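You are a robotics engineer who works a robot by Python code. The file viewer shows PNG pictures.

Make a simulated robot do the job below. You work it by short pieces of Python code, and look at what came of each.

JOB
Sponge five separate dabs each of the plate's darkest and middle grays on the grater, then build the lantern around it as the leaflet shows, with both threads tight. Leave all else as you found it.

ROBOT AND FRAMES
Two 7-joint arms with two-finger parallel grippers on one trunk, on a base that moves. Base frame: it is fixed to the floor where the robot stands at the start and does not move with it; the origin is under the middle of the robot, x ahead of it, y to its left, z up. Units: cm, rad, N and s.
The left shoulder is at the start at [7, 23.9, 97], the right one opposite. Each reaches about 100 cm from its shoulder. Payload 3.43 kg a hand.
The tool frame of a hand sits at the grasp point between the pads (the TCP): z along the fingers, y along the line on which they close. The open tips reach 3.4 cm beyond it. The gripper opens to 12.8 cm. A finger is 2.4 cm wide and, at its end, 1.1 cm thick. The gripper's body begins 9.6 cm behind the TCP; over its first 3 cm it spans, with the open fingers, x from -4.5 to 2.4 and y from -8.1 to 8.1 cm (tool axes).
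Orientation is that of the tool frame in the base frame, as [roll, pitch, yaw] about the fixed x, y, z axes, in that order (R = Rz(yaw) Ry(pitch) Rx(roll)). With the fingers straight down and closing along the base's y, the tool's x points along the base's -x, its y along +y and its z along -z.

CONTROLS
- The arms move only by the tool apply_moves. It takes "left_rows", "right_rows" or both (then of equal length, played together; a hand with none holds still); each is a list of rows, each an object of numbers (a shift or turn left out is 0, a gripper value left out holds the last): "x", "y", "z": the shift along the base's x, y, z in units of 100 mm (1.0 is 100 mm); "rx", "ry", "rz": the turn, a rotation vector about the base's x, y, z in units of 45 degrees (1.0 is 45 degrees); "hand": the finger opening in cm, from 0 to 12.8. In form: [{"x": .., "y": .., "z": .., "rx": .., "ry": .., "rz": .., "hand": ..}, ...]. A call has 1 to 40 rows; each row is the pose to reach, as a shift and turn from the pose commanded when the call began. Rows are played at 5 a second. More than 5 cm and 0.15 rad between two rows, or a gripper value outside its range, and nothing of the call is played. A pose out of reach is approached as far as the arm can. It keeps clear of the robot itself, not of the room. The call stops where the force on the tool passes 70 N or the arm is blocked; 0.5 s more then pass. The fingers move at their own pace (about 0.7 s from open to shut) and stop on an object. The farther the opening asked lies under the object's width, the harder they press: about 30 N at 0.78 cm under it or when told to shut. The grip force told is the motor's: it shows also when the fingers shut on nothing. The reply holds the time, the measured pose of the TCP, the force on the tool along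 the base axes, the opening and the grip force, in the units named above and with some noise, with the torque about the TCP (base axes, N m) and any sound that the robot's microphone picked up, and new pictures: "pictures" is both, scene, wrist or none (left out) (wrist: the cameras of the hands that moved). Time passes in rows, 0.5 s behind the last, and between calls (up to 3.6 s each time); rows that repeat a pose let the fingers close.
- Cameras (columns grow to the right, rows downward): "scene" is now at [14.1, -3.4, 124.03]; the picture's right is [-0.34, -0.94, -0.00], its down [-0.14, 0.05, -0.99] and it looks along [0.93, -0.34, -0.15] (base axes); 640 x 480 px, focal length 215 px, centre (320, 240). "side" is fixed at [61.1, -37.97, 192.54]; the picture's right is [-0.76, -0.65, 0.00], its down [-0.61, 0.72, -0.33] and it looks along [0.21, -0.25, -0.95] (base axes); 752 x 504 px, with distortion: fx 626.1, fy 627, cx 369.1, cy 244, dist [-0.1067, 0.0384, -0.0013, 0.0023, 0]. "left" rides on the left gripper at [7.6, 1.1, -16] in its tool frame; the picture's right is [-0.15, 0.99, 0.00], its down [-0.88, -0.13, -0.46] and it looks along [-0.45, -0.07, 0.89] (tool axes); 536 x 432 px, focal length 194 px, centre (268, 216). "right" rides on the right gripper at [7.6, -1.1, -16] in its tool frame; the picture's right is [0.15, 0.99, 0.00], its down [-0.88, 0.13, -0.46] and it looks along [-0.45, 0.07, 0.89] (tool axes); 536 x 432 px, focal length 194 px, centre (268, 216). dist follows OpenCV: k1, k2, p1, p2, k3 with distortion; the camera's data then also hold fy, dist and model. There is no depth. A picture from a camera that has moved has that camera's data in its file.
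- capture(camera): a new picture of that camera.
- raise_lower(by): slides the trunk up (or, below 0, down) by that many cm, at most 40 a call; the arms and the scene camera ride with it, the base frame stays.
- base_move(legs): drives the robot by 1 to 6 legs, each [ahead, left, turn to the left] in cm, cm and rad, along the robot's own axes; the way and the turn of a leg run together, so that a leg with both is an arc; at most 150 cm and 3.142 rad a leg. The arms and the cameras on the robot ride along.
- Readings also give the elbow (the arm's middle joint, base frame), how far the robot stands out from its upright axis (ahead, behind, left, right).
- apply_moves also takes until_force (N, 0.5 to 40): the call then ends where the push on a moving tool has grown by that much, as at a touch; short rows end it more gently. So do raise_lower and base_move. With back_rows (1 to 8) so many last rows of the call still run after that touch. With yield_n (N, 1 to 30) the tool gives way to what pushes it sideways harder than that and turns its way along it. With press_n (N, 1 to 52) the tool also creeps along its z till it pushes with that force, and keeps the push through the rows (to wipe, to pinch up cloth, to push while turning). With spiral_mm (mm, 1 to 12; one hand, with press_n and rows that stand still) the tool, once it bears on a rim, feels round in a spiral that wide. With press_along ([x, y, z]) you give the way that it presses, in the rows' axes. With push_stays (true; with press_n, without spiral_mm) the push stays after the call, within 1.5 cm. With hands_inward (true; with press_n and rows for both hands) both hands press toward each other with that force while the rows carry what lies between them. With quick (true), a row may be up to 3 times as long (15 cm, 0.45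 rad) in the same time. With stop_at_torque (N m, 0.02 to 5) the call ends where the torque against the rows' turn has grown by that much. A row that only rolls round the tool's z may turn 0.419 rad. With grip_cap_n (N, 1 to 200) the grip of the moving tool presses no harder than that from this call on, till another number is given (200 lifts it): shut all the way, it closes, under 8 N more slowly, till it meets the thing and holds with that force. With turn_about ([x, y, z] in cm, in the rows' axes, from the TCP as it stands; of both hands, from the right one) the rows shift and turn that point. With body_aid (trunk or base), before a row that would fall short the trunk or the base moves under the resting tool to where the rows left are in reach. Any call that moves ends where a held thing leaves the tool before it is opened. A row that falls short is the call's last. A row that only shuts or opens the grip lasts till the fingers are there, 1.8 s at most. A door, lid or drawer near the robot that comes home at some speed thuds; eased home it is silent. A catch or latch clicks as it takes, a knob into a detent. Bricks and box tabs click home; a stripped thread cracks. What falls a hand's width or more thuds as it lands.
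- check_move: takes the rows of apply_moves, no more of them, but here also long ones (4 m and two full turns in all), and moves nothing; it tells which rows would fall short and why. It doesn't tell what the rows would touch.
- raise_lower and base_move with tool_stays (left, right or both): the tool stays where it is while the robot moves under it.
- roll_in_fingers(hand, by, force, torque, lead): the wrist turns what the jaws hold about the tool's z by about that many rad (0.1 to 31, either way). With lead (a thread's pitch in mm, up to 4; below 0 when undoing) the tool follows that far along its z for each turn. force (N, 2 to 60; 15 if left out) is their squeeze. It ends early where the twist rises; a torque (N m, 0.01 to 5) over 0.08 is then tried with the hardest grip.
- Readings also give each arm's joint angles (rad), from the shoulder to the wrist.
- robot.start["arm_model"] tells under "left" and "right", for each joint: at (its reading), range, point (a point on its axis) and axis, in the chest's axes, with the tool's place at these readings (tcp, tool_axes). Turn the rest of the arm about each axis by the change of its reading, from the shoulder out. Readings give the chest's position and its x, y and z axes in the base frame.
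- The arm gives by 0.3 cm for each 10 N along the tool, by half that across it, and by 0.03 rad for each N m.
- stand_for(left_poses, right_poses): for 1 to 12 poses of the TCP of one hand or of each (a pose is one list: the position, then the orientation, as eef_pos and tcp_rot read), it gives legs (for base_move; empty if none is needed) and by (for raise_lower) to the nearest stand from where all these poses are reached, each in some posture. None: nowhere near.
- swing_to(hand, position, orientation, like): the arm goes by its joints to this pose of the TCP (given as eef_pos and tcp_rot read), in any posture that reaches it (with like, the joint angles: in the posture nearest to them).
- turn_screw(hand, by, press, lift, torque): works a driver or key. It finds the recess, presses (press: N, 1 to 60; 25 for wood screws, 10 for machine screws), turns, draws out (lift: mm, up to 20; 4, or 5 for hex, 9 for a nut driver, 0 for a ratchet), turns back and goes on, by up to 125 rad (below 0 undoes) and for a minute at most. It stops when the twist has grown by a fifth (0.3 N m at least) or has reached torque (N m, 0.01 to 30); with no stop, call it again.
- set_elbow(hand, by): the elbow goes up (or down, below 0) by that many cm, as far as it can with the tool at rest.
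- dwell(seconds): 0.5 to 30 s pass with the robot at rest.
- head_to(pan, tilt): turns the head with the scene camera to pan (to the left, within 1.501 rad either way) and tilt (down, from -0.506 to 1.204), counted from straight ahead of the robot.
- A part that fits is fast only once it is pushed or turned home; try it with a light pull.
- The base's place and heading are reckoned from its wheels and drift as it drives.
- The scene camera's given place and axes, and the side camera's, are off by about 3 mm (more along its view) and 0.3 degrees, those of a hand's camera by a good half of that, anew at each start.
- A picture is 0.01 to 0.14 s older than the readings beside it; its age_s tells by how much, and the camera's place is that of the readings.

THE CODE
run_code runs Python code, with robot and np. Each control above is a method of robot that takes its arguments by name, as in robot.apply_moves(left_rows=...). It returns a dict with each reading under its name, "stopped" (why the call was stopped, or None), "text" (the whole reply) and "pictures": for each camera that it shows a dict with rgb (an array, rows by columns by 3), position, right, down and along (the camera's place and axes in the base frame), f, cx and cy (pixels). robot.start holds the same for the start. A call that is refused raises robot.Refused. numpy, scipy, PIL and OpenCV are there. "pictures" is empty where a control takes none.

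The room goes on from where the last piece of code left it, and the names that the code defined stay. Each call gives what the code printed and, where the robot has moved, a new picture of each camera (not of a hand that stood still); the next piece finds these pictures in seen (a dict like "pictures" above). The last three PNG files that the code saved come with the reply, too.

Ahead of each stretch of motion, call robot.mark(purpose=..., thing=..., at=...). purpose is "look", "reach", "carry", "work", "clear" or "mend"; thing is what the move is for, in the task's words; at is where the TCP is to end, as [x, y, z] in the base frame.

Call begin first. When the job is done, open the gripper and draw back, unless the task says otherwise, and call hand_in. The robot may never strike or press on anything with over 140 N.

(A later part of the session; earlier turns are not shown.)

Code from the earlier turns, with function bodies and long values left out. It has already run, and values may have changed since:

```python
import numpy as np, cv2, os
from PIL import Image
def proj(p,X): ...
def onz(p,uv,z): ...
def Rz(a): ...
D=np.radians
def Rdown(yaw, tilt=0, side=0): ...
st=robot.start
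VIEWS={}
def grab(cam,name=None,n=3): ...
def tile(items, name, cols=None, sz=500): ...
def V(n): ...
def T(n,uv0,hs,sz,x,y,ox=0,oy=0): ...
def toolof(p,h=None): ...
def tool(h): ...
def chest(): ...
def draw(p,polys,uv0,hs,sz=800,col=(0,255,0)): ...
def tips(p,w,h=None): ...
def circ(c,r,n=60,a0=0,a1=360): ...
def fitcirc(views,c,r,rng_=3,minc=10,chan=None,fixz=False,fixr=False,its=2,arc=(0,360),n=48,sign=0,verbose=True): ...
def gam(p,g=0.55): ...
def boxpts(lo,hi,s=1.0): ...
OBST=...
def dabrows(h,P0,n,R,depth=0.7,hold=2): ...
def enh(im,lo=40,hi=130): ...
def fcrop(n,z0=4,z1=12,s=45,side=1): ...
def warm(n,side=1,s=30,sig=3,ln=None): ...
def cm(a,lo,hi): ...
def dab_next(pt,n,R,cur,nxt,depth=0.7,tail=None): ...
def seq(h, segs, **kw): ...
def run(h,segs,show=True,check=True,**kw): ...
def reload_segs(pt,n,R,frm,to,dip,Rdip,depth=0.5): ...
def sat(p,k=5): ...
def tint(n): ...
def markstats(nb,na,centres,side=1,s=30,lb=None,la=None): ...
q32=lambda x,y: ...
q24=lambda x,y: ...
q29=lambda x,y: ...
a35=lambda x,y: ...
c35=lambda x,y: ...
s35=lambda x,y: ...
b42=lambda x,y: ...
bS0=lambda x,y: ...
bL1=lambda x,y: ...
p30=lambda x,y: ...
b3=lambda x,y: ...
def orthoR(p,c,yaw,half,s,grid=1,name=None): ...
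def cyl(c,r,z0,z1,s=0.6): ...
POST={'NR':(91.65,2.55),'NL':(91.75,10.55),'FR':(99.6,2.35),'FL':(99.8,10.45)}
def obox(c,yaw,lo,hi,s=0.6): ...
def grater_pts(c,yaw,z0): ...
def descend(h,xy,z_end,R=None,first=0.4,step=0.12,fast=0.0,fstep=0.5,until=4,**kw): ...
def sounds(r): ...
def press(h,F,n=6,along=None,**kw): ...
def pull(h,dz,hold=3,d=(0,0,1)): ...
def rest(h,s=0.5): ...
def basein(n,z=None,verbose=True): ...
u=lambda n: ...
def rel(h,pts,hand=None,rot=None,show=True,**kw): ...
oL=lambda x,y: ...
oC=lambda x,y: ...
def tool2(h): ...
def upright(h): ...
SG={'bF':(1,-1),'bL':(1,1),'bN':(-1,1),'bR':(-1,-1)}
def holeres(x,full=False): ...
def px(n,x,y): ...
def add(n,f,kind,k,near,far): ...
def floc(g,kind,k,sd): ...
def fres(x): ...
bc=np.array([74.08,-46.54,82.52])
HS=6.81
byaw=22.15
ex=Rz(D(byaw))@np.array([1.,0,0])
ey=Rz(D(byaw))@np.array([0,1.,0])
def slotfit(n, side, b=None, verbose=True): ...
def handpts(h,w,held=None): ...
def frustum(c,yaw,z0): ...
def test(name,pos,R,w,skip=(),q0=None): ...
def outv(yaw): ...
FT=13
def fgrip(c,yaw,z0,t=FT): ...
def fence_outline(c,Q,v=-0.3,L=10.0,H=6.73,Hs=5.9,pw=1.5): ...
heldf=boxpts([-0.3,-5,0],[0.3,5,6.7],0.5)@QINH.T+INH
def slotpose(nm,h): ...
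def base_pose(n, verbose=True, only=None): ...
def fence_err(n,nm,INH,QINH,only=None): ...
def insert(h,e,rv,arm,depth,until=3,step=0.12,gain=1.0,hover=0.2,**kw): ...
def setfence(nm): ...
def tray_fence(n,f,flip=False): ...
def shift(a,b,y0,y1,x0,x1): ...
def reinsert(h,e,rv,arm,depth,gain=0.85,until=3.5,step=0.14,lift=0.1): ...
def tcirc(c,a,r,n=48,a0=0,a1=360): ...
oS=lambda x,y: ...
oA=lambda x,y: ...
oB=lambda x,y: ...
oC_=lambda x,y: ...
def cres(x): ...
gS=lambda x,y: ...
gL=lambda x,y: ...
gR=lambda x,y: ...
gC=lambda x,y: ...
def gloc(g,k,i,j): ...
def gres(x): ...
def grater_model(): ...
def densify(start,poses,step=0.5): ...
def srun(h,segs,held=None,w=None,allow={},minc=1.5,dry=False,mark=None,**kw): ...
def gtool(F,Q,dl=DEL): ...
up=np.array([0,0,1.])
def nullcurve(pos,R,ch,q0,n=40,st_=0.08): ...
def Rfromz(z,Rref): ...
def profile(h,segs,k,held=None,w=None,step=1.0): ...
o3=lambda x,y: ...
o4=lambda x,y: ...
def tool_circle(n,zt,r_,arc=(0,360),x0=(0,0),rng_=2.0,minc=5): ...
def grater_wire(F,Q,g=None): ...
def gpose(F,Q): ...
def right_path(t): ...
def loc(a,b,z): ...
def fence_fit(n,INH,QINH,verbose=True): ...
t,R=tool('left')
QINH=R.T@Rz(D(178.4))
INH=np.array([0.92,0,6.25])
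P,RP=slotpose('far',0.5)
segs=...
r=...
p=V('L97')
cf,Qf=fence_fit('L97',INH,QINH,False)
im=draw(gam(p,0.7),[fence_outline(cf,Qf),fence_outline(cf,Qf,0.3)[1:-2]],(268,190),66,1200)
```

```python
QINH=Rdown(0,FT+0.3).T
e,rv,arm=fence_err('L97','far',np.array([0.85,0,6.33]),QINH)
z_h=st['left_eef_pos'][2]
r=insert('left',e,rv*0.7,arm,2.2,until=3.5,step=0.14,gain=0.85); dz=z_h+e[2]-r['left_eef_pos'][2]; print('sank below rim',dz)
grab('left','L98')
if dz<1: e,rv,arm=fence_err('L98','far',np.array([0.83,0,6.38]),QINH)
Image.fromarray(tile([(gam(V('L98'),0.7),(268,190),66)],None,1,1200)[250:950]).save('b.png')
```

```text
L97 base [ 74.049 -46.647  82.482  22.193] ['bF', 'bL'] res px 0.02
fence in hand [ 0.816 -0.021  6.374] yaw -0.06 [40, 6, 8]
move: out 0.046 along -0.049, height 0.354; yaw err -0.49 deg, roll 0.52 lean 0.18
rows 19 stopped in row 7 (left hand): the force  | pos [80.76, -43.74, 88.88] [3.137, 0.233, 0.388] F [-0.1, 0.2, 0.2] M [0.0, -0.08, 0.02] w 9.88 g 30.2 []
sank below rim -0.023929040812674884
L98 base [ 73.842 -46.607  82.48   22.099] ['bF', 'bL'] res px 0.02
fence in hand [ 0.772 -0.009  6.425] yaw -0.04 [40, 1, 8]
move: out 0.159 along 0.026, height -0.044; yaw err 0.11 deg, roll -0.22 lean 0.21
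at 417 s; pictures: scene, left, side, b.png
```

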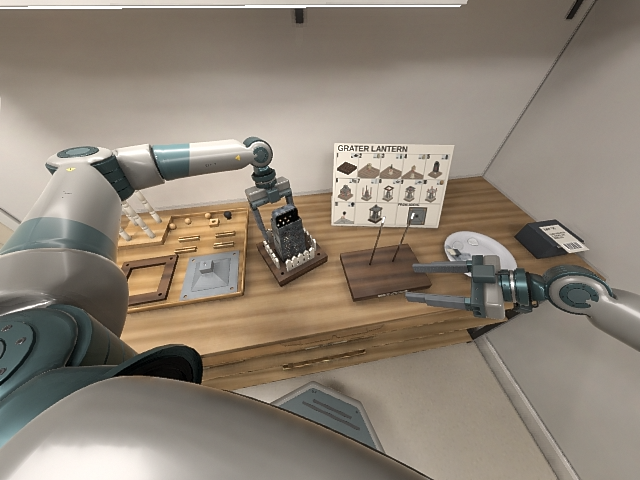

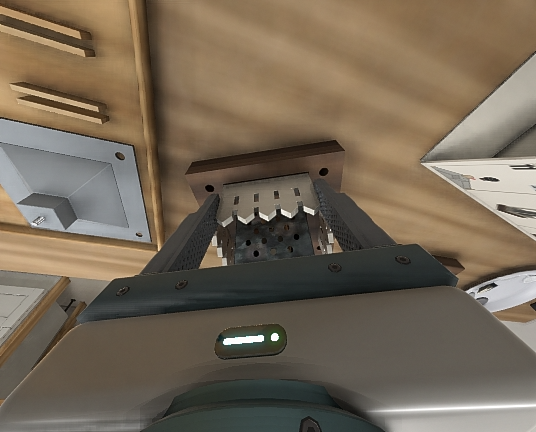

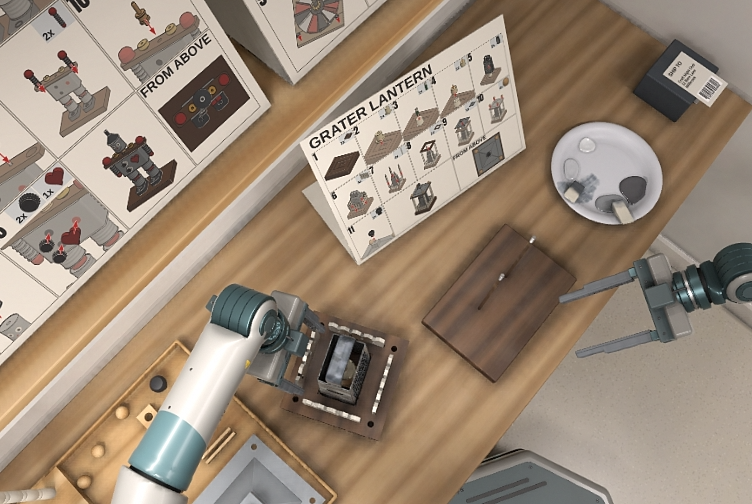

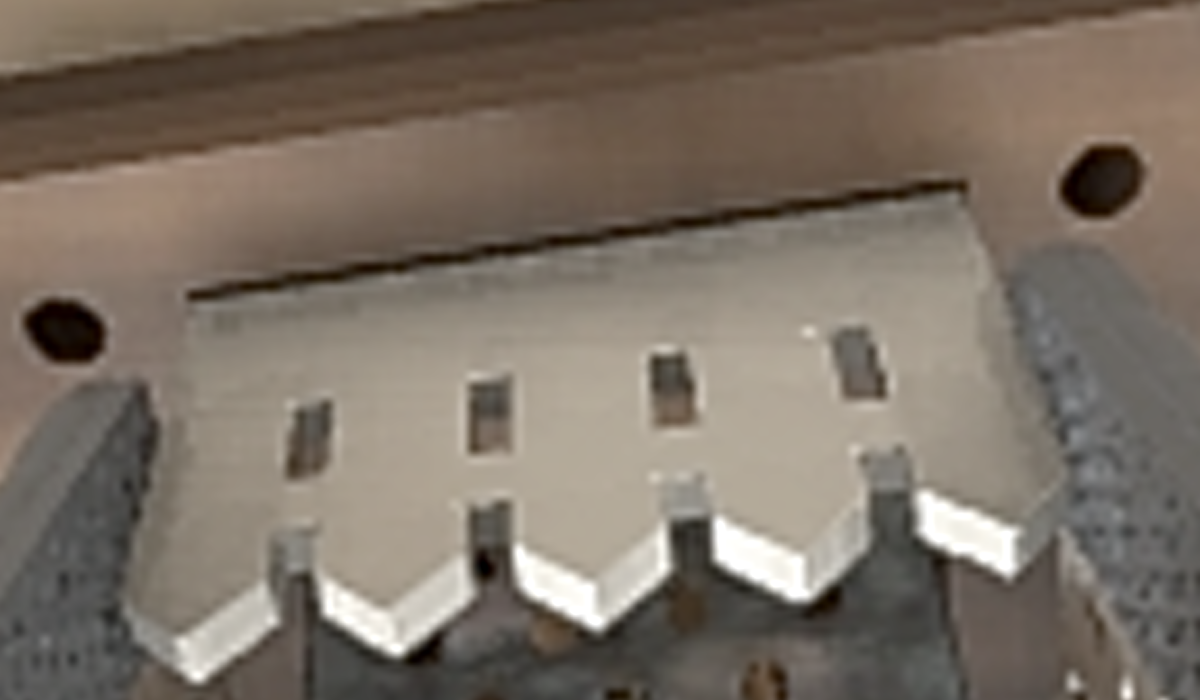

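```python
z_r=st['left_eef_pos'][2]; e=0.135*ex+0.02*ey
r=reinsert('left',e,np.zeros(3),arm,2.2,gain=0.9); dz=z_r-r['left_eef_pos'][2]; print('sank',dz)
grab('left','L99')
if dz<1: e,rv,arm=fence_err('L99','far',np.array([0.80,0,6.37]),QINH)
Image.fromarray(tile([(gam(V('L99'),0.7),(268,190),66)],None,1,1200)[250:950]).save('b.png')
```

```text
rows 18 stopped in row 18 (left hand): the force | pos [80.9, -43.7, 87.17] [3.137, 0.233, 0.388] F [-0.1, 1.2, 0.7] M [-0.04, -0.02, 0.0] w 9.88 g 30.1 []
sank 1.7099999999999937
at 422 s; pictures: scene, left, side, b.png
```

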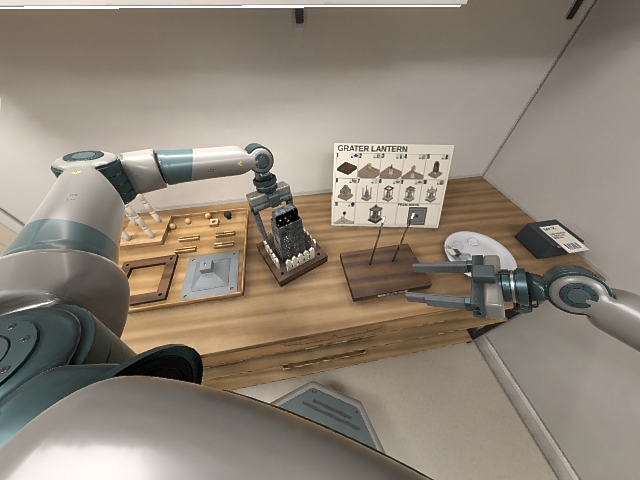

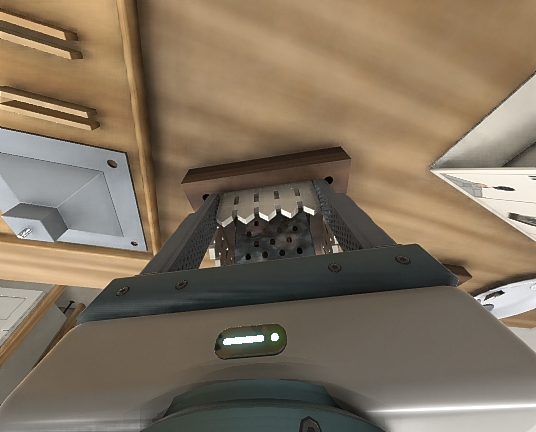

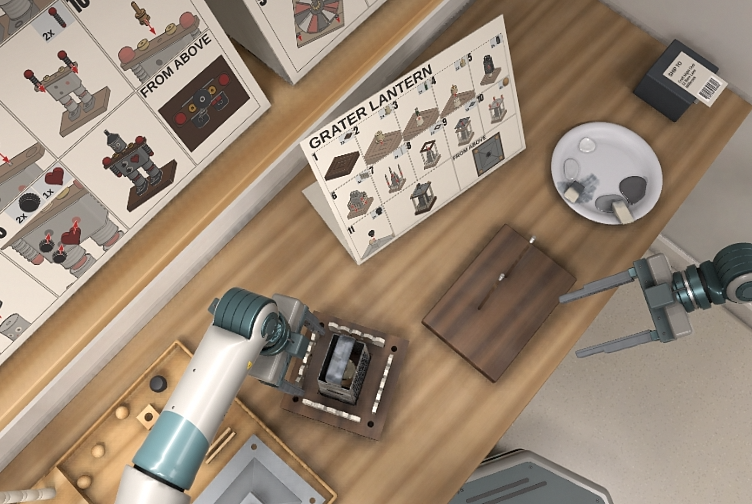

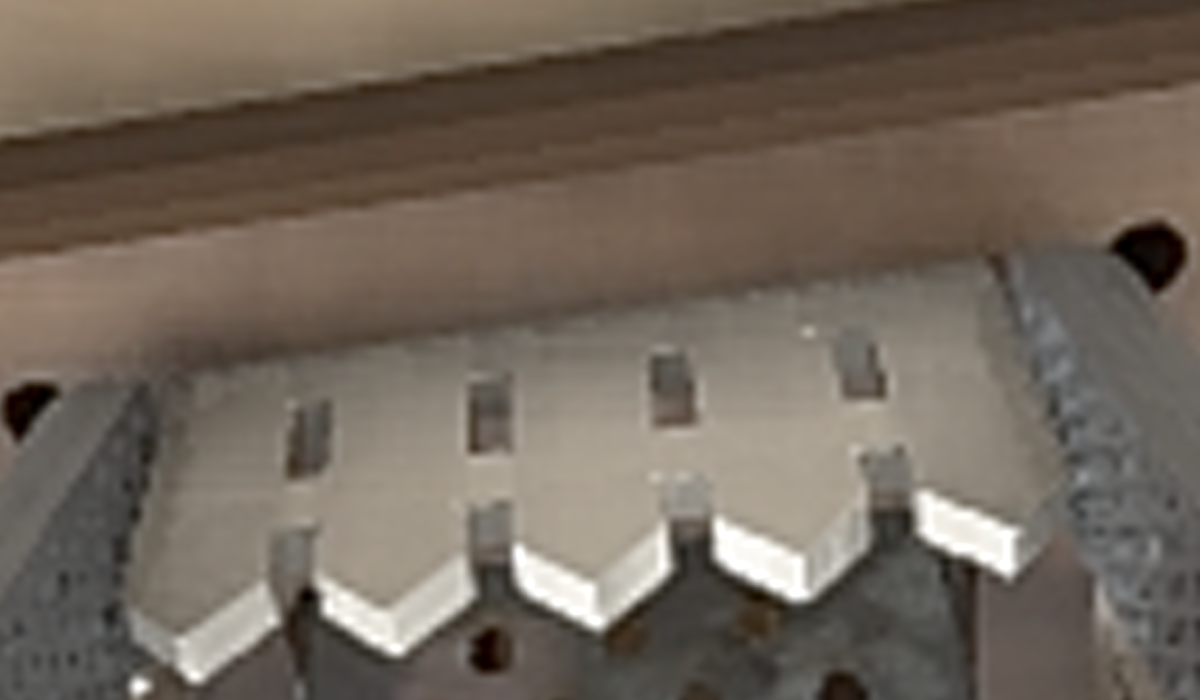

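```python
setfence('far')
print('wall',OBST['wall'].min(0),OBST['wall'].max(0),'shelf',OBST['shelf'].min(0),OBST['shelf'].max(0)); S_=OBST['shelf']; 
for x0 in range(84,110,3):
    m=(S_[:,0]>=x0)&(S_[:,0]<x0+3)
    if m.any(): print(x0,S_[m,2].min(),end='; ')
def post_wire(c,z0=81.5,sh=19.8,tip=22.6):
    c=np.array([c[0],c[1],0.]); return [circ(c+z0*up,0.9,24),circ(c+(z0+sh)*up,0.9,24),np.array([c+z0*up,c+(z0+tip)*up])]
W_=sum([post_wire(POST[k]) for k in POST],[])
ims=[draw(V('C60'),W_,proj(V('C60'),[96,6,93]),50,800),draw(V('L60'),W_,(100,200),125,800),draw(V('L93'),W_,(440,240),100,800),draw(V('R62'),W_,proj(V('R62'),[96,6,93]),45,800)]
Image.fromarray(np.vstack([np.hstack(ims[:2]),np.hstack(ims[2:])])).save('a.png')
```

```text
wall [ 108. -120.   79.] [108.1  40.  140. ] shelf [  85.5 -120.   137.5] [108.   40.  142.5]
84 137.5; 87 137.5; 90 137.5; 93 137.5; 96 137.5; 99 137.5; 102 137.5; 105 137.5; 108 137.5;
at 422 s; pictures: a.png
```

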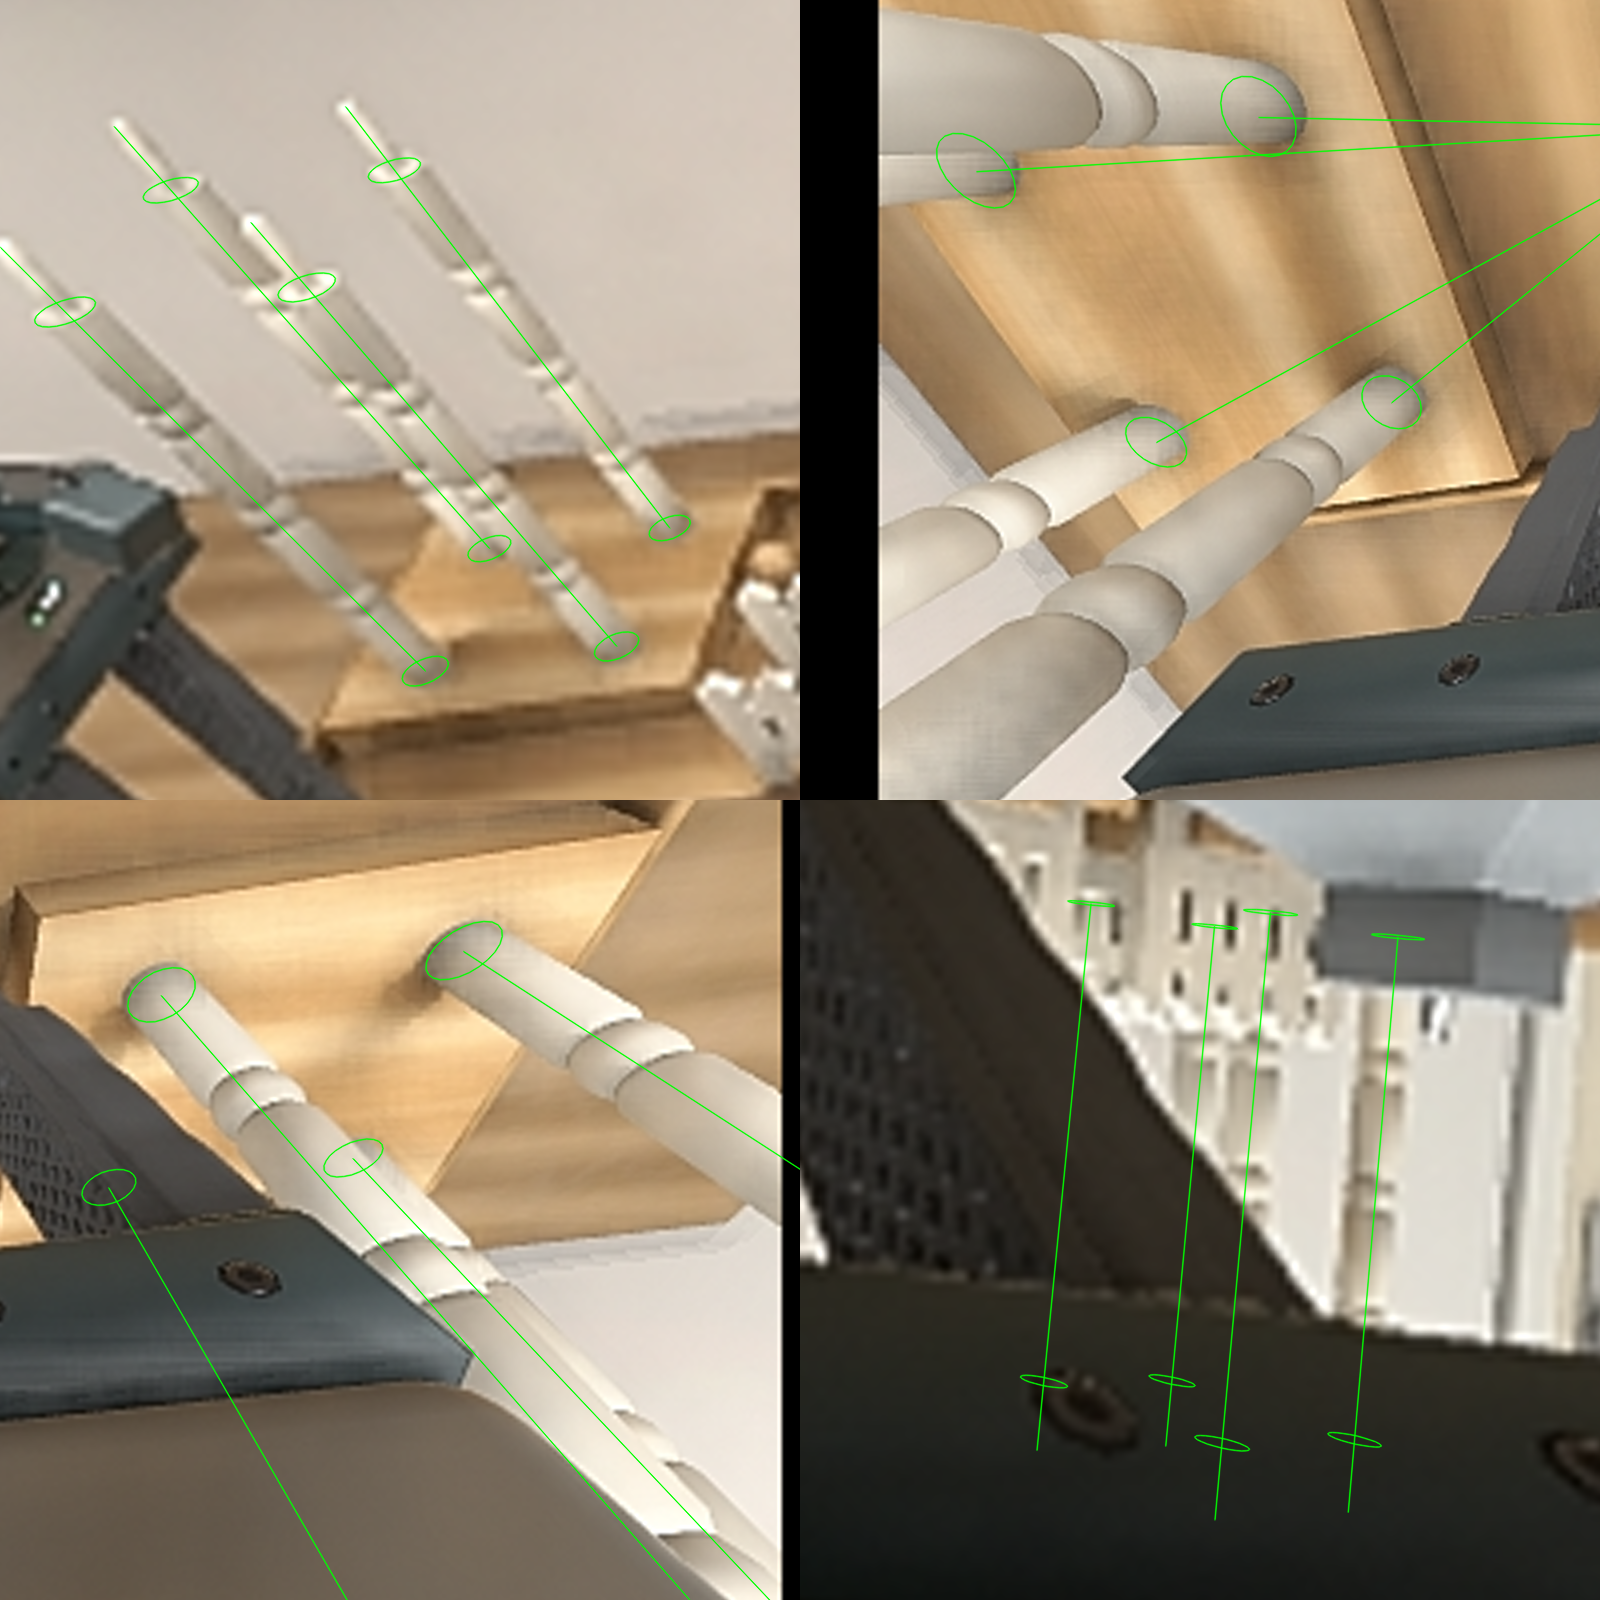

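```python
POST={'NR':(91.55,2.5),'NL':(91.7,10.5),'FR':(99.55,2.3),'FL':(99.78,10.35)}
def postpts(c,z0): return np.vstack([cyl(c,0.9,z0,z0+19.85,0.5),cyl(c,0.45,z0+19.8,z0+22.8,0.5)])
for k in POST: OBST['post'+k]=postpts(POST[k],81.5)
OBST['block']=boxpts([87.4,-1.8,79.5],[103.8,14.4,81.5],0.8)
OBST['small']=np.vstack([cyl((96.3,-2.6),1.2,79.6,82),cyl((98.3,-7.5),1.2,79.6,82),cyl((100,-15),1.2,79.6,82),cyl((98.3,-23),1.5,79.6,82.8)])
PT=9; PH=15.8
HOLE={k:bc+Rz(D(byaw))@np.array([i*HS,j*HS,0]) for k,(i,j) in SG.items()}
def pgrip(c,yaw,z0): return np.array([c[0],c[1],z0+PH]),Rdown(yaw,PT)
ch=chest(); qcur=np.array(st['left_joint angles'])
for k,yaw in [('NR',100),('FR',20),('NL',20),('FL',20)]:
    q0=np.array([1.4,1.6,-1.7,1.2,-1.7,1.2,-2.4+D(yaw)]); test('pick '+k,*pgrip(POST[k],yaw,81.5),3.4,('post'+k,),q0)
for k,yaw in [('bR',100),('bF',80),('bL',-10),('bN',22)]:
    q0=qcur.copy(); q0[6]=-1.08+D(yaw-22); test('put '+k,*pgrip(HOLE[k],yaw,82.5),3.4,(),q0); test('  high',*pgrip(HOLE[k],yaw,86),3.4,(),q0)
```

```text
pick NR e 0.00 q [ 1.55  1.54 -1.52  1.37 -1.71  1.68 -1.02] marg 0.33 elb [ 60.   8. 120.] | best 0.57 {'wall': (7.7, 0), 'postNL': (5.2, 0), 'postFR': (2.4, 0), 'postFL': (4.5, 0)}
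pick FR e 0.00 q [ 1.56  1.46 -1.53  1.14 -1.68  1.47 -2.55] marg 0.46 elb [ 63.   6. 120.] | best 0.55 {'wall': (2.9, 0), 'postNR': (3.8, 0), 'postNL': (2.9, 0), 'postFL': (3.1, 0)}
pick NL e 0.00 q [ 1.54  1.69 -1.51  1.31 -1.65  1.46 -2.61] marg 0.39 elb [ 55.  12. 120.] | best 0.7 {'postNR': (2.2, 0), 'postFR': (3.9, 0), 'postFL': (5.0, 0)}
pick FL e 0.00 q [ 1.57  1.45 -1.53  0.9  -1.65  1.45 -2.79] marg 0.22 elb [ 63.   6. 120.] | best 0.5 {'wall': (2.7, 0), 'postNR': (6.5, 0), 'postNL': (3.9, 0), 'postFR': (2.2, 0)}
put bR e 0.00 q [ 1.62  0.63 -1.59  1.89 -1.46  1.71  0.43] marg 0.30 elb [ 76. -26. 122.] | best 0.51 {'f_near': (7.6, 0), 'grater': (2.1, 0), 'f_right': (7.3, 0)}
  high e 0.00 q [ 1.67  0.63 -1.56  1.88 -1.41  1.75  0.43] marg 0.25 elb [ 76. -26. 123.] | best 0.35 {'grater': (2.7, 0)}
put bF e 0.00 q [ 1.63  0.74 -1.61  1.66 -1.57  1.72 -0.27] marg 0.29 elb [ 76. -21. 122.] | best 0.5 {'shelf': (9.3, 0), 'grater': (2.2, 0), 'f_right': (7.3, 0), 'f_far': (7.5, 0)}
  high e 0.01 q [ 1.68  0.74 -1.59  1.65 -1.53  1.77 -0.28] marg 0.24 elb [ 76. -21. 123.] | best 0.01 {'shelf': (5.8, 0), 'grater': (2.7, 0)}
put bL e 0.00 q [ 1.62  1.17 -1.57  2.16 -1.69  1.57 -1.77] marg 0.35 elb [ 70.  -3. 121.] | best 0.35 {'f_left': (7.3, 0), 'grater': (2.2, 0), 'f_far': (7.4, 0)}
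  high e 0.00 q [ 1.67  1.17 -1.54  2.15 -1.62  1.63 -1.78] marg 0.36 elb [ 70.  -4. 122.] | best 0.34 {'shelf': (8.7, 0), 'grater': (2.7, 0)}
put bN e 0.00 q [ 1.64  0.93 -1.59  2.42 -1.62  1.68 -0.72] marg 0.09 elb [ 74. -13. 122.] | best 0.06 {'f_left': (7.7, 0), 'f_near': (7.3, 0), 'grater': (2.4, 0)}
  high e 0.00 q [ 1.71  0.93 -1.55  2.41 -1.52  1.72 -0.73] marg 0.10 elb [ 74. -13. 124.] | best 0.1 {'grater': (3.0, 0)}
at 422 s; pictures: none, as the robot has not moved
```

```python
robot.mark(purpose='clear',thing='fence',at=[83.5,-42.7,94.5])
r=rel('left',[(0,0,0),(0,0,0.05)],hand=[10.6,10.6])
t0,R0_=tool('left'); G,RG=pgrip(POST['NR'],100,81.5); dv=-outv(100)
segs=[([(t0+np.array([0,0,3])+1.2*ex,None,11.0,1.0),(t0+np.array([0,0,7.5])+3*ex,None,11.0,2.0),((90,-22,97),Rdown(140,PT),5,5.0),(G-7*dv,RG,3.6,2.0),(G-3*dv,RG,3.6)],3.8,3),([(G,RG,3.6)],1.4,2),1]
r=srun('left',segs,allow={'f_far':0.05,'f_left':0.25,'f_right':0.25,'base':1.0,'postNR':0.7},mark=('reach','post'))
```

```text
rows 2 None | pos [80.89, -43.72, 87.17] [3.138, 0.233, 0.388] F [0.7, 0.0, -0.5] M [0.0, -0.01, -0.02] w 10.62 g 0.1 []
24 rows; clearance {'base': (1.5, (81, -44, 88)), 'f_left': (0.6, (81, -44, 88)), 'grater': (2.6, (81, -44, 88)), 'f_right': (0.6, (81, -44, 88)), 'f_far': (0.3, (81, -44, 88)), 'postFR': (2.4, (92, 2, 97)), 'postNR': (0.9, (92, 1, 97))}
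None [91.55, 2.57, 97.29] [-3.139, 0.152, -1.395] F [0.2, 0.2, 0.8] w 3.6 q [1.527, 1.548, -1.487, 1.367, -1.71, 1.684, -1.026] elb [59.38, 8.47, 119.55] []
at 428 s; pictures: scene, left, side
```

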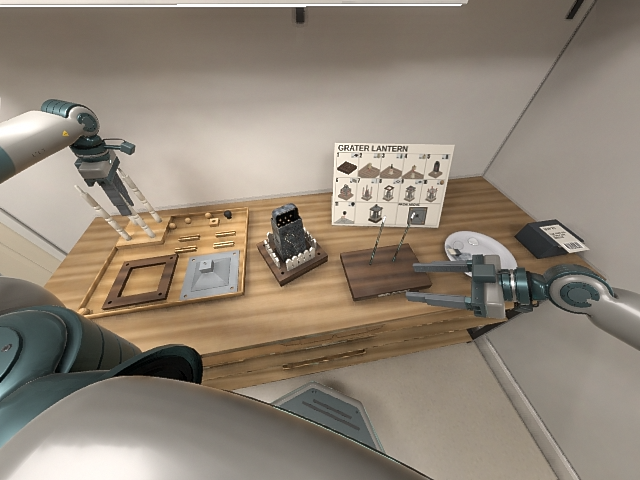

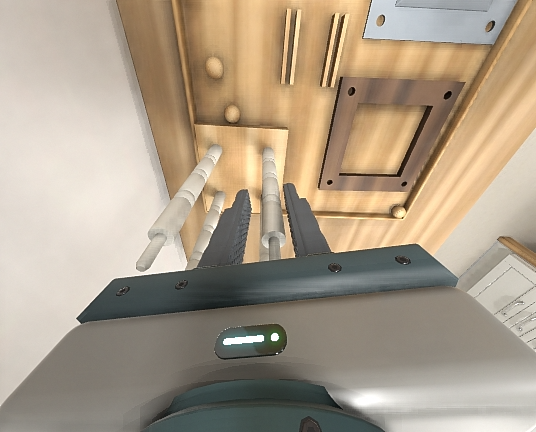

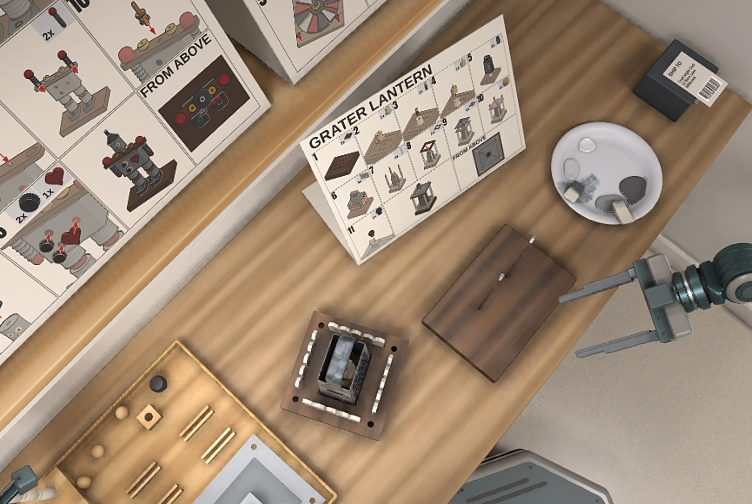

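```python
grab('left','L100'); grab('side','S100'); grab('scene','C100')
import inspect
print(tool('left'))
from PIL import Image
Image.fromarray(VIEWS['L100']['rgb']).resize((1072,864),Image.LANCZOS).save('a.png')
```

```text
(array([91.696,  2.59 , 97.35 ]), array([[ 0.173, -0.985, -0.023],
       [-0.973, -0.175,  0.149],
       [-0.151, -0.003, -0.989]]))
at 428 s; pictures: a.png
```

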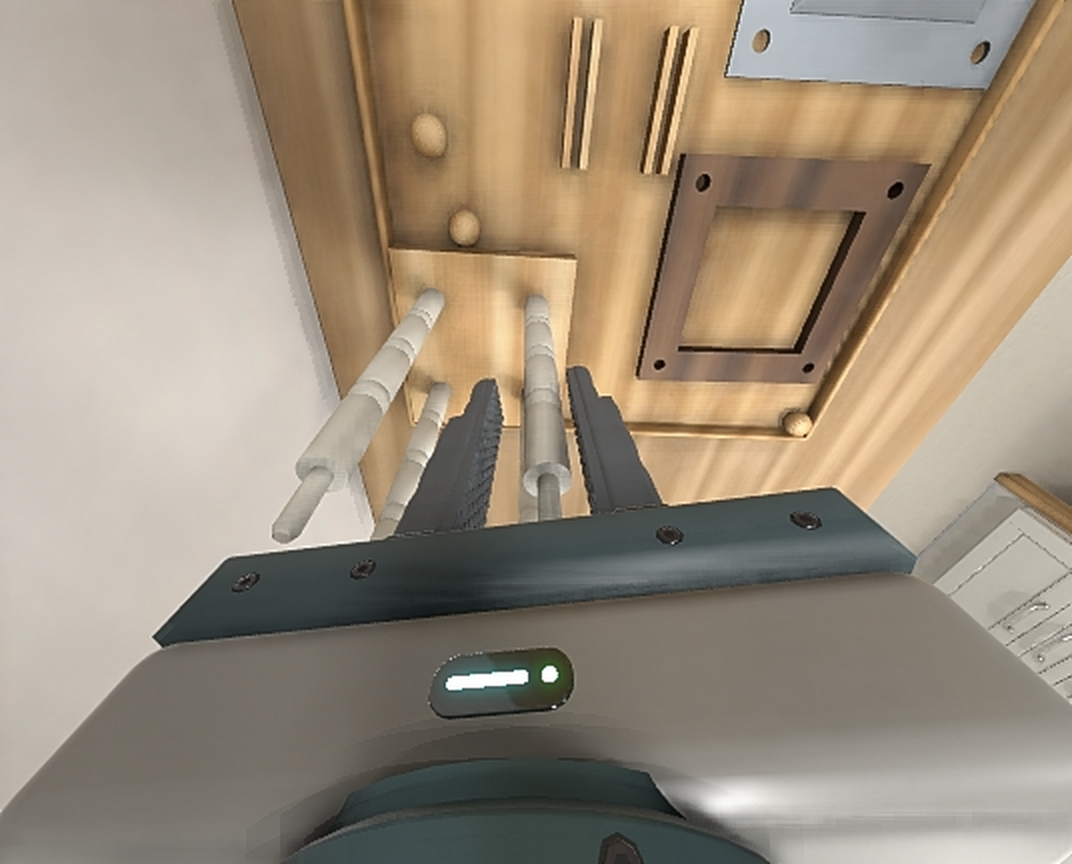

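```python
p=V('L100'); t,R=toolof(VIEWS['L100']); print(t,R)
im=draw(p,post_wire((91.55,2.5))+tips(VIEWS['L100'],3.6,'left'),(270,205),70,1000)
Image.fromarray(im).save('a.png')
```

```text
[91.696  2.59  97.35 ] [[ 0.173 -0.985 -0.023]
 [-0.973 -0.175  0.149]
 [-0.151 -0.003 -0.989]]
at 428 s; pictures: a.png
```

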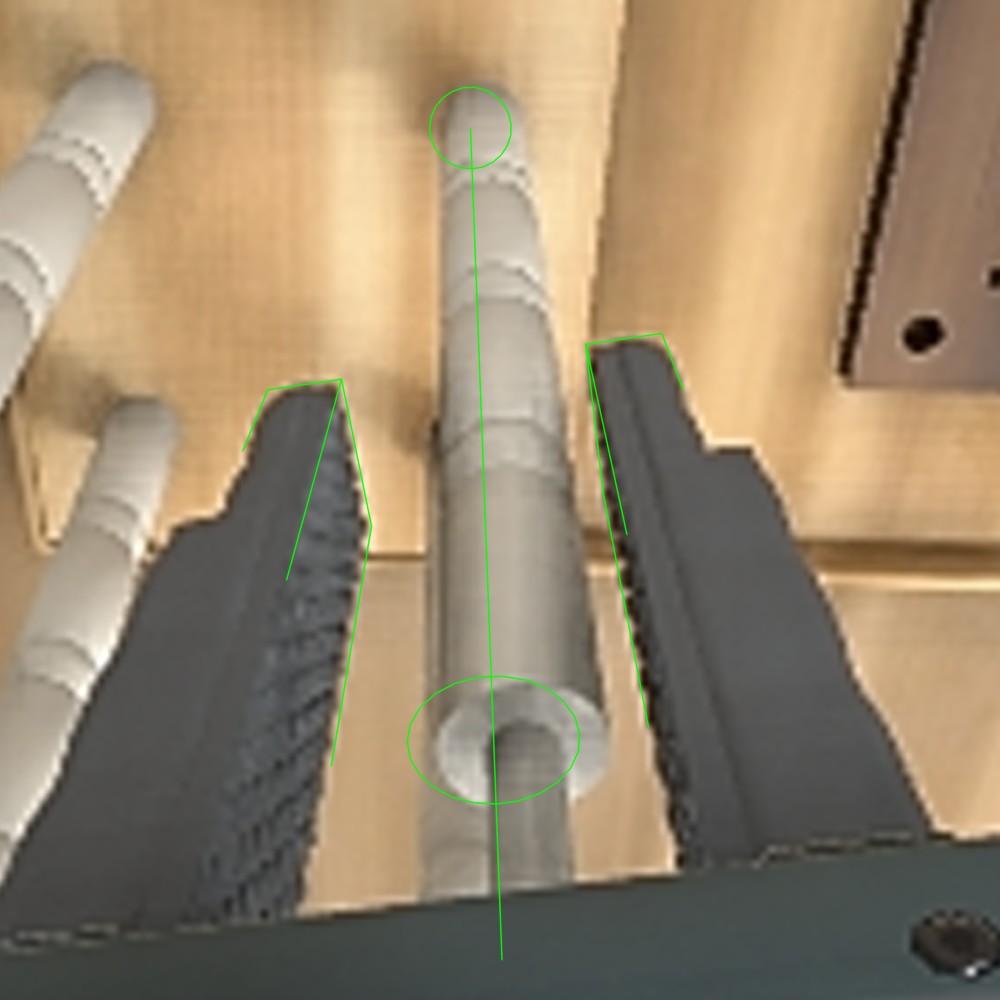

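```python
p=V('L100'); t,R=toolof(VIEWS['L100'])
for (x,y,z) in [(522,745,101.3),(484,126,81.5)]:
    X=onz(*T('L100',(270,205),70,1000,x,y),z); print(X, R.T@(X-t))
sh=fitcirc([p],onz(*T('L100',(270,205),70,1000,522,745),101.3),0.9,rng_=1.5,minc=3,fixz=True,arc=(0,360))
print(sh, R.T@(sh[:3]-t))
print(st['left_eef_pos'],st['left_tcp_rot'],st['left_wrist_force'],st['left_width'])
im=draw(p,[circ(sh[:3],sh[3])]+post_wire(sh[:2]),(270,205),70,1000)
Image.fromarray(im).save('a.png')
```

```text
[ 91.247   2.54  101.3  ] [-0.624  0.438 -3.902]
[91.242  2.444 81.5  ] [ 2.449  0.524 15.658]
[ 91.216   2.612 101.3     0.921] [40] 0.11423010829486518
[ 91.216   2.612 101.3     0.921] [-0.699  0.455 -3.891]
[91.55, 2.57, 97.29] [-3.139, 0.152, -1.395] [0.2, 0.2, 0.8] 3.6
at 428 s; pictures: a.png
```

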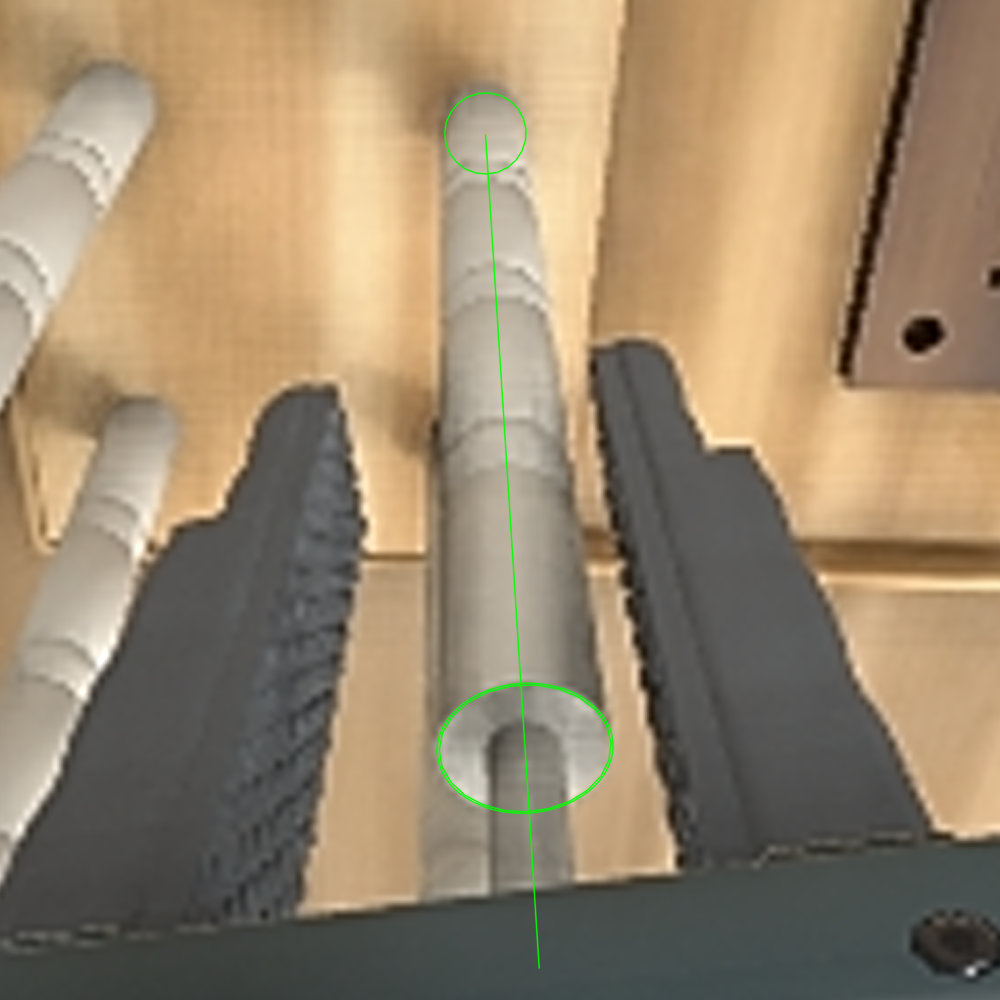

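```python
t,R=toolof(VIEWS['L100']); d=R[:,1]*0.43; d[2]=0
robot.mark(purpose='reach',thing='first post',at=[91.1,2.5,97.3])
r=rel('left',[d,d,d,d,d,d],hand=[3.6,3.4,2.6,1.8,0.8,0.8])
grab('left','L101')
t,R=toolof(VIEWS['L101']); p=V('L101')
sh=fitcirc([p],t+R@np.array([-0.7,0,-3.9]),0.9,rng_=2,minc=3,fixz=True); print(R.T@(sh[:3]-t))
Image.fromarray(draw(p,post_wire(sh[:2]),(270,205),70,1000)).save('a.png')
```

```text
rows 6 None | pos [91.18, 2.43, 97.36] [-3.14, 0.157, -1.396] F [0.2, -0.3, 1.4] M [-0.07, -0.04, -0.03] w 1.65 g 24.5 []
[ 91.235   2.594 101.205   0.91 ] [41] 0.2674300436306811
[-0.789 -0.052 -3.886]
at 430 s; pictures: scene, left, side, a.png
```

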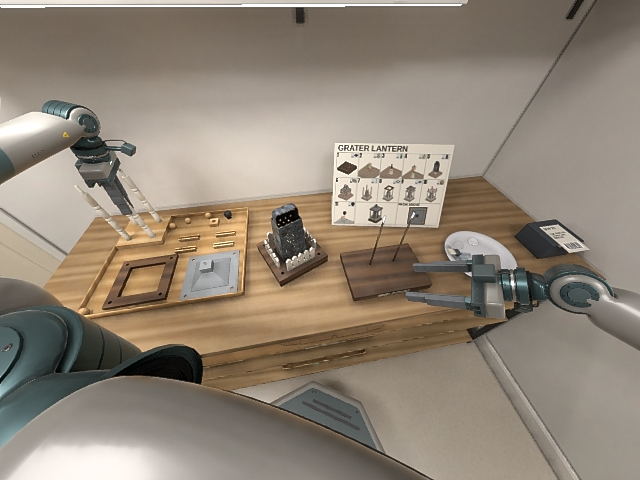

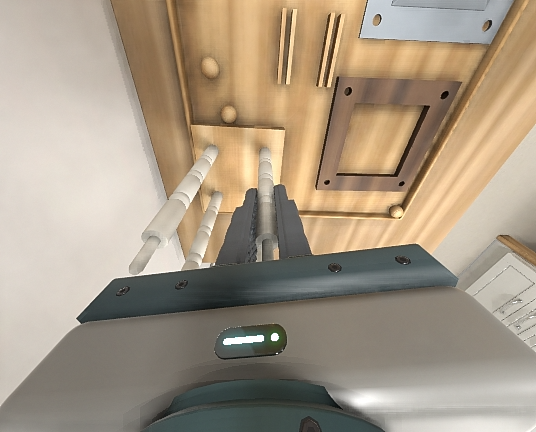

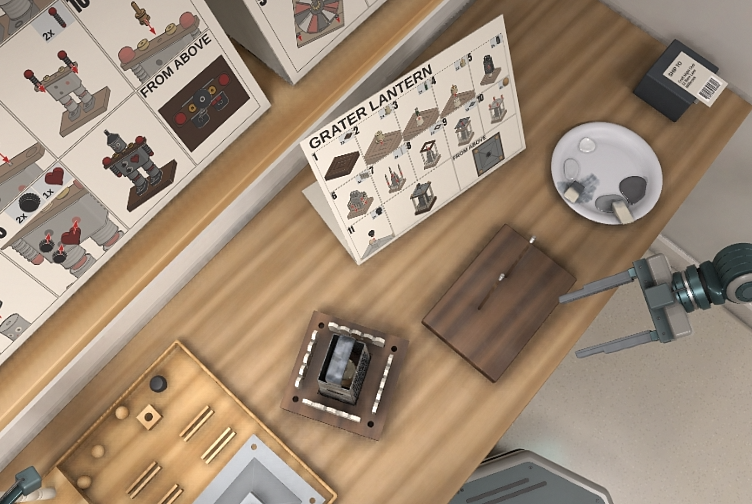

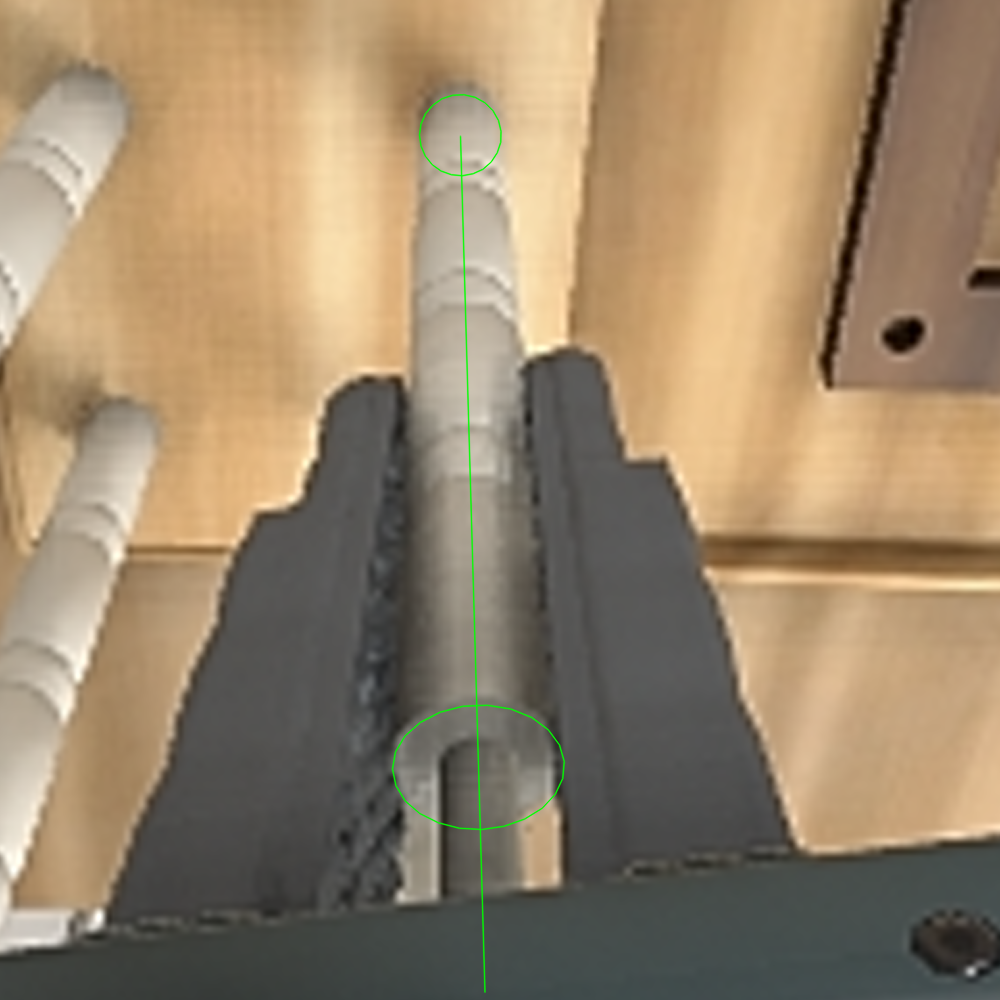

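```python
t,R=toolof(VIEWS['L101'])
robot.mark(purpose='carry',thing='first post',at=[91.2,2.4,102.2])
r=rel('left',[(0,0,z) for z in (0.3,0.8,1.3,1.8,2.3,2.8,3.3,3.8,4.3,4.8)],until_force=10)
grab('left','L102'); grab('scene','C102')
t,R=toolof(VIEWS['L102']); p=V('L102'); print(t)
c=(t+R@np.array([2.45,0,15.66]))
a=draw(p,[circ(c,0.9),circ(c-1.8*up,0.5)],proj(p,c),22,600); b=tile([(V('C102'),proj(V('C102'),c),25)],None,1,600)
Image.fromarray(np.hstack([a,b])).save('a.png')
```

```text
rows 10 None | pos [91.18, 2.54, 102.0] [-3.142, 0.159, -1.396] F [0.6, 0.9, -1.0] M [-0.03, 0.01, -0.01] w 1.65 g 25.3 []
[ 91.356   2.449 102.14 ]
at 433 s; pictures: scene, left, side, a.png
```

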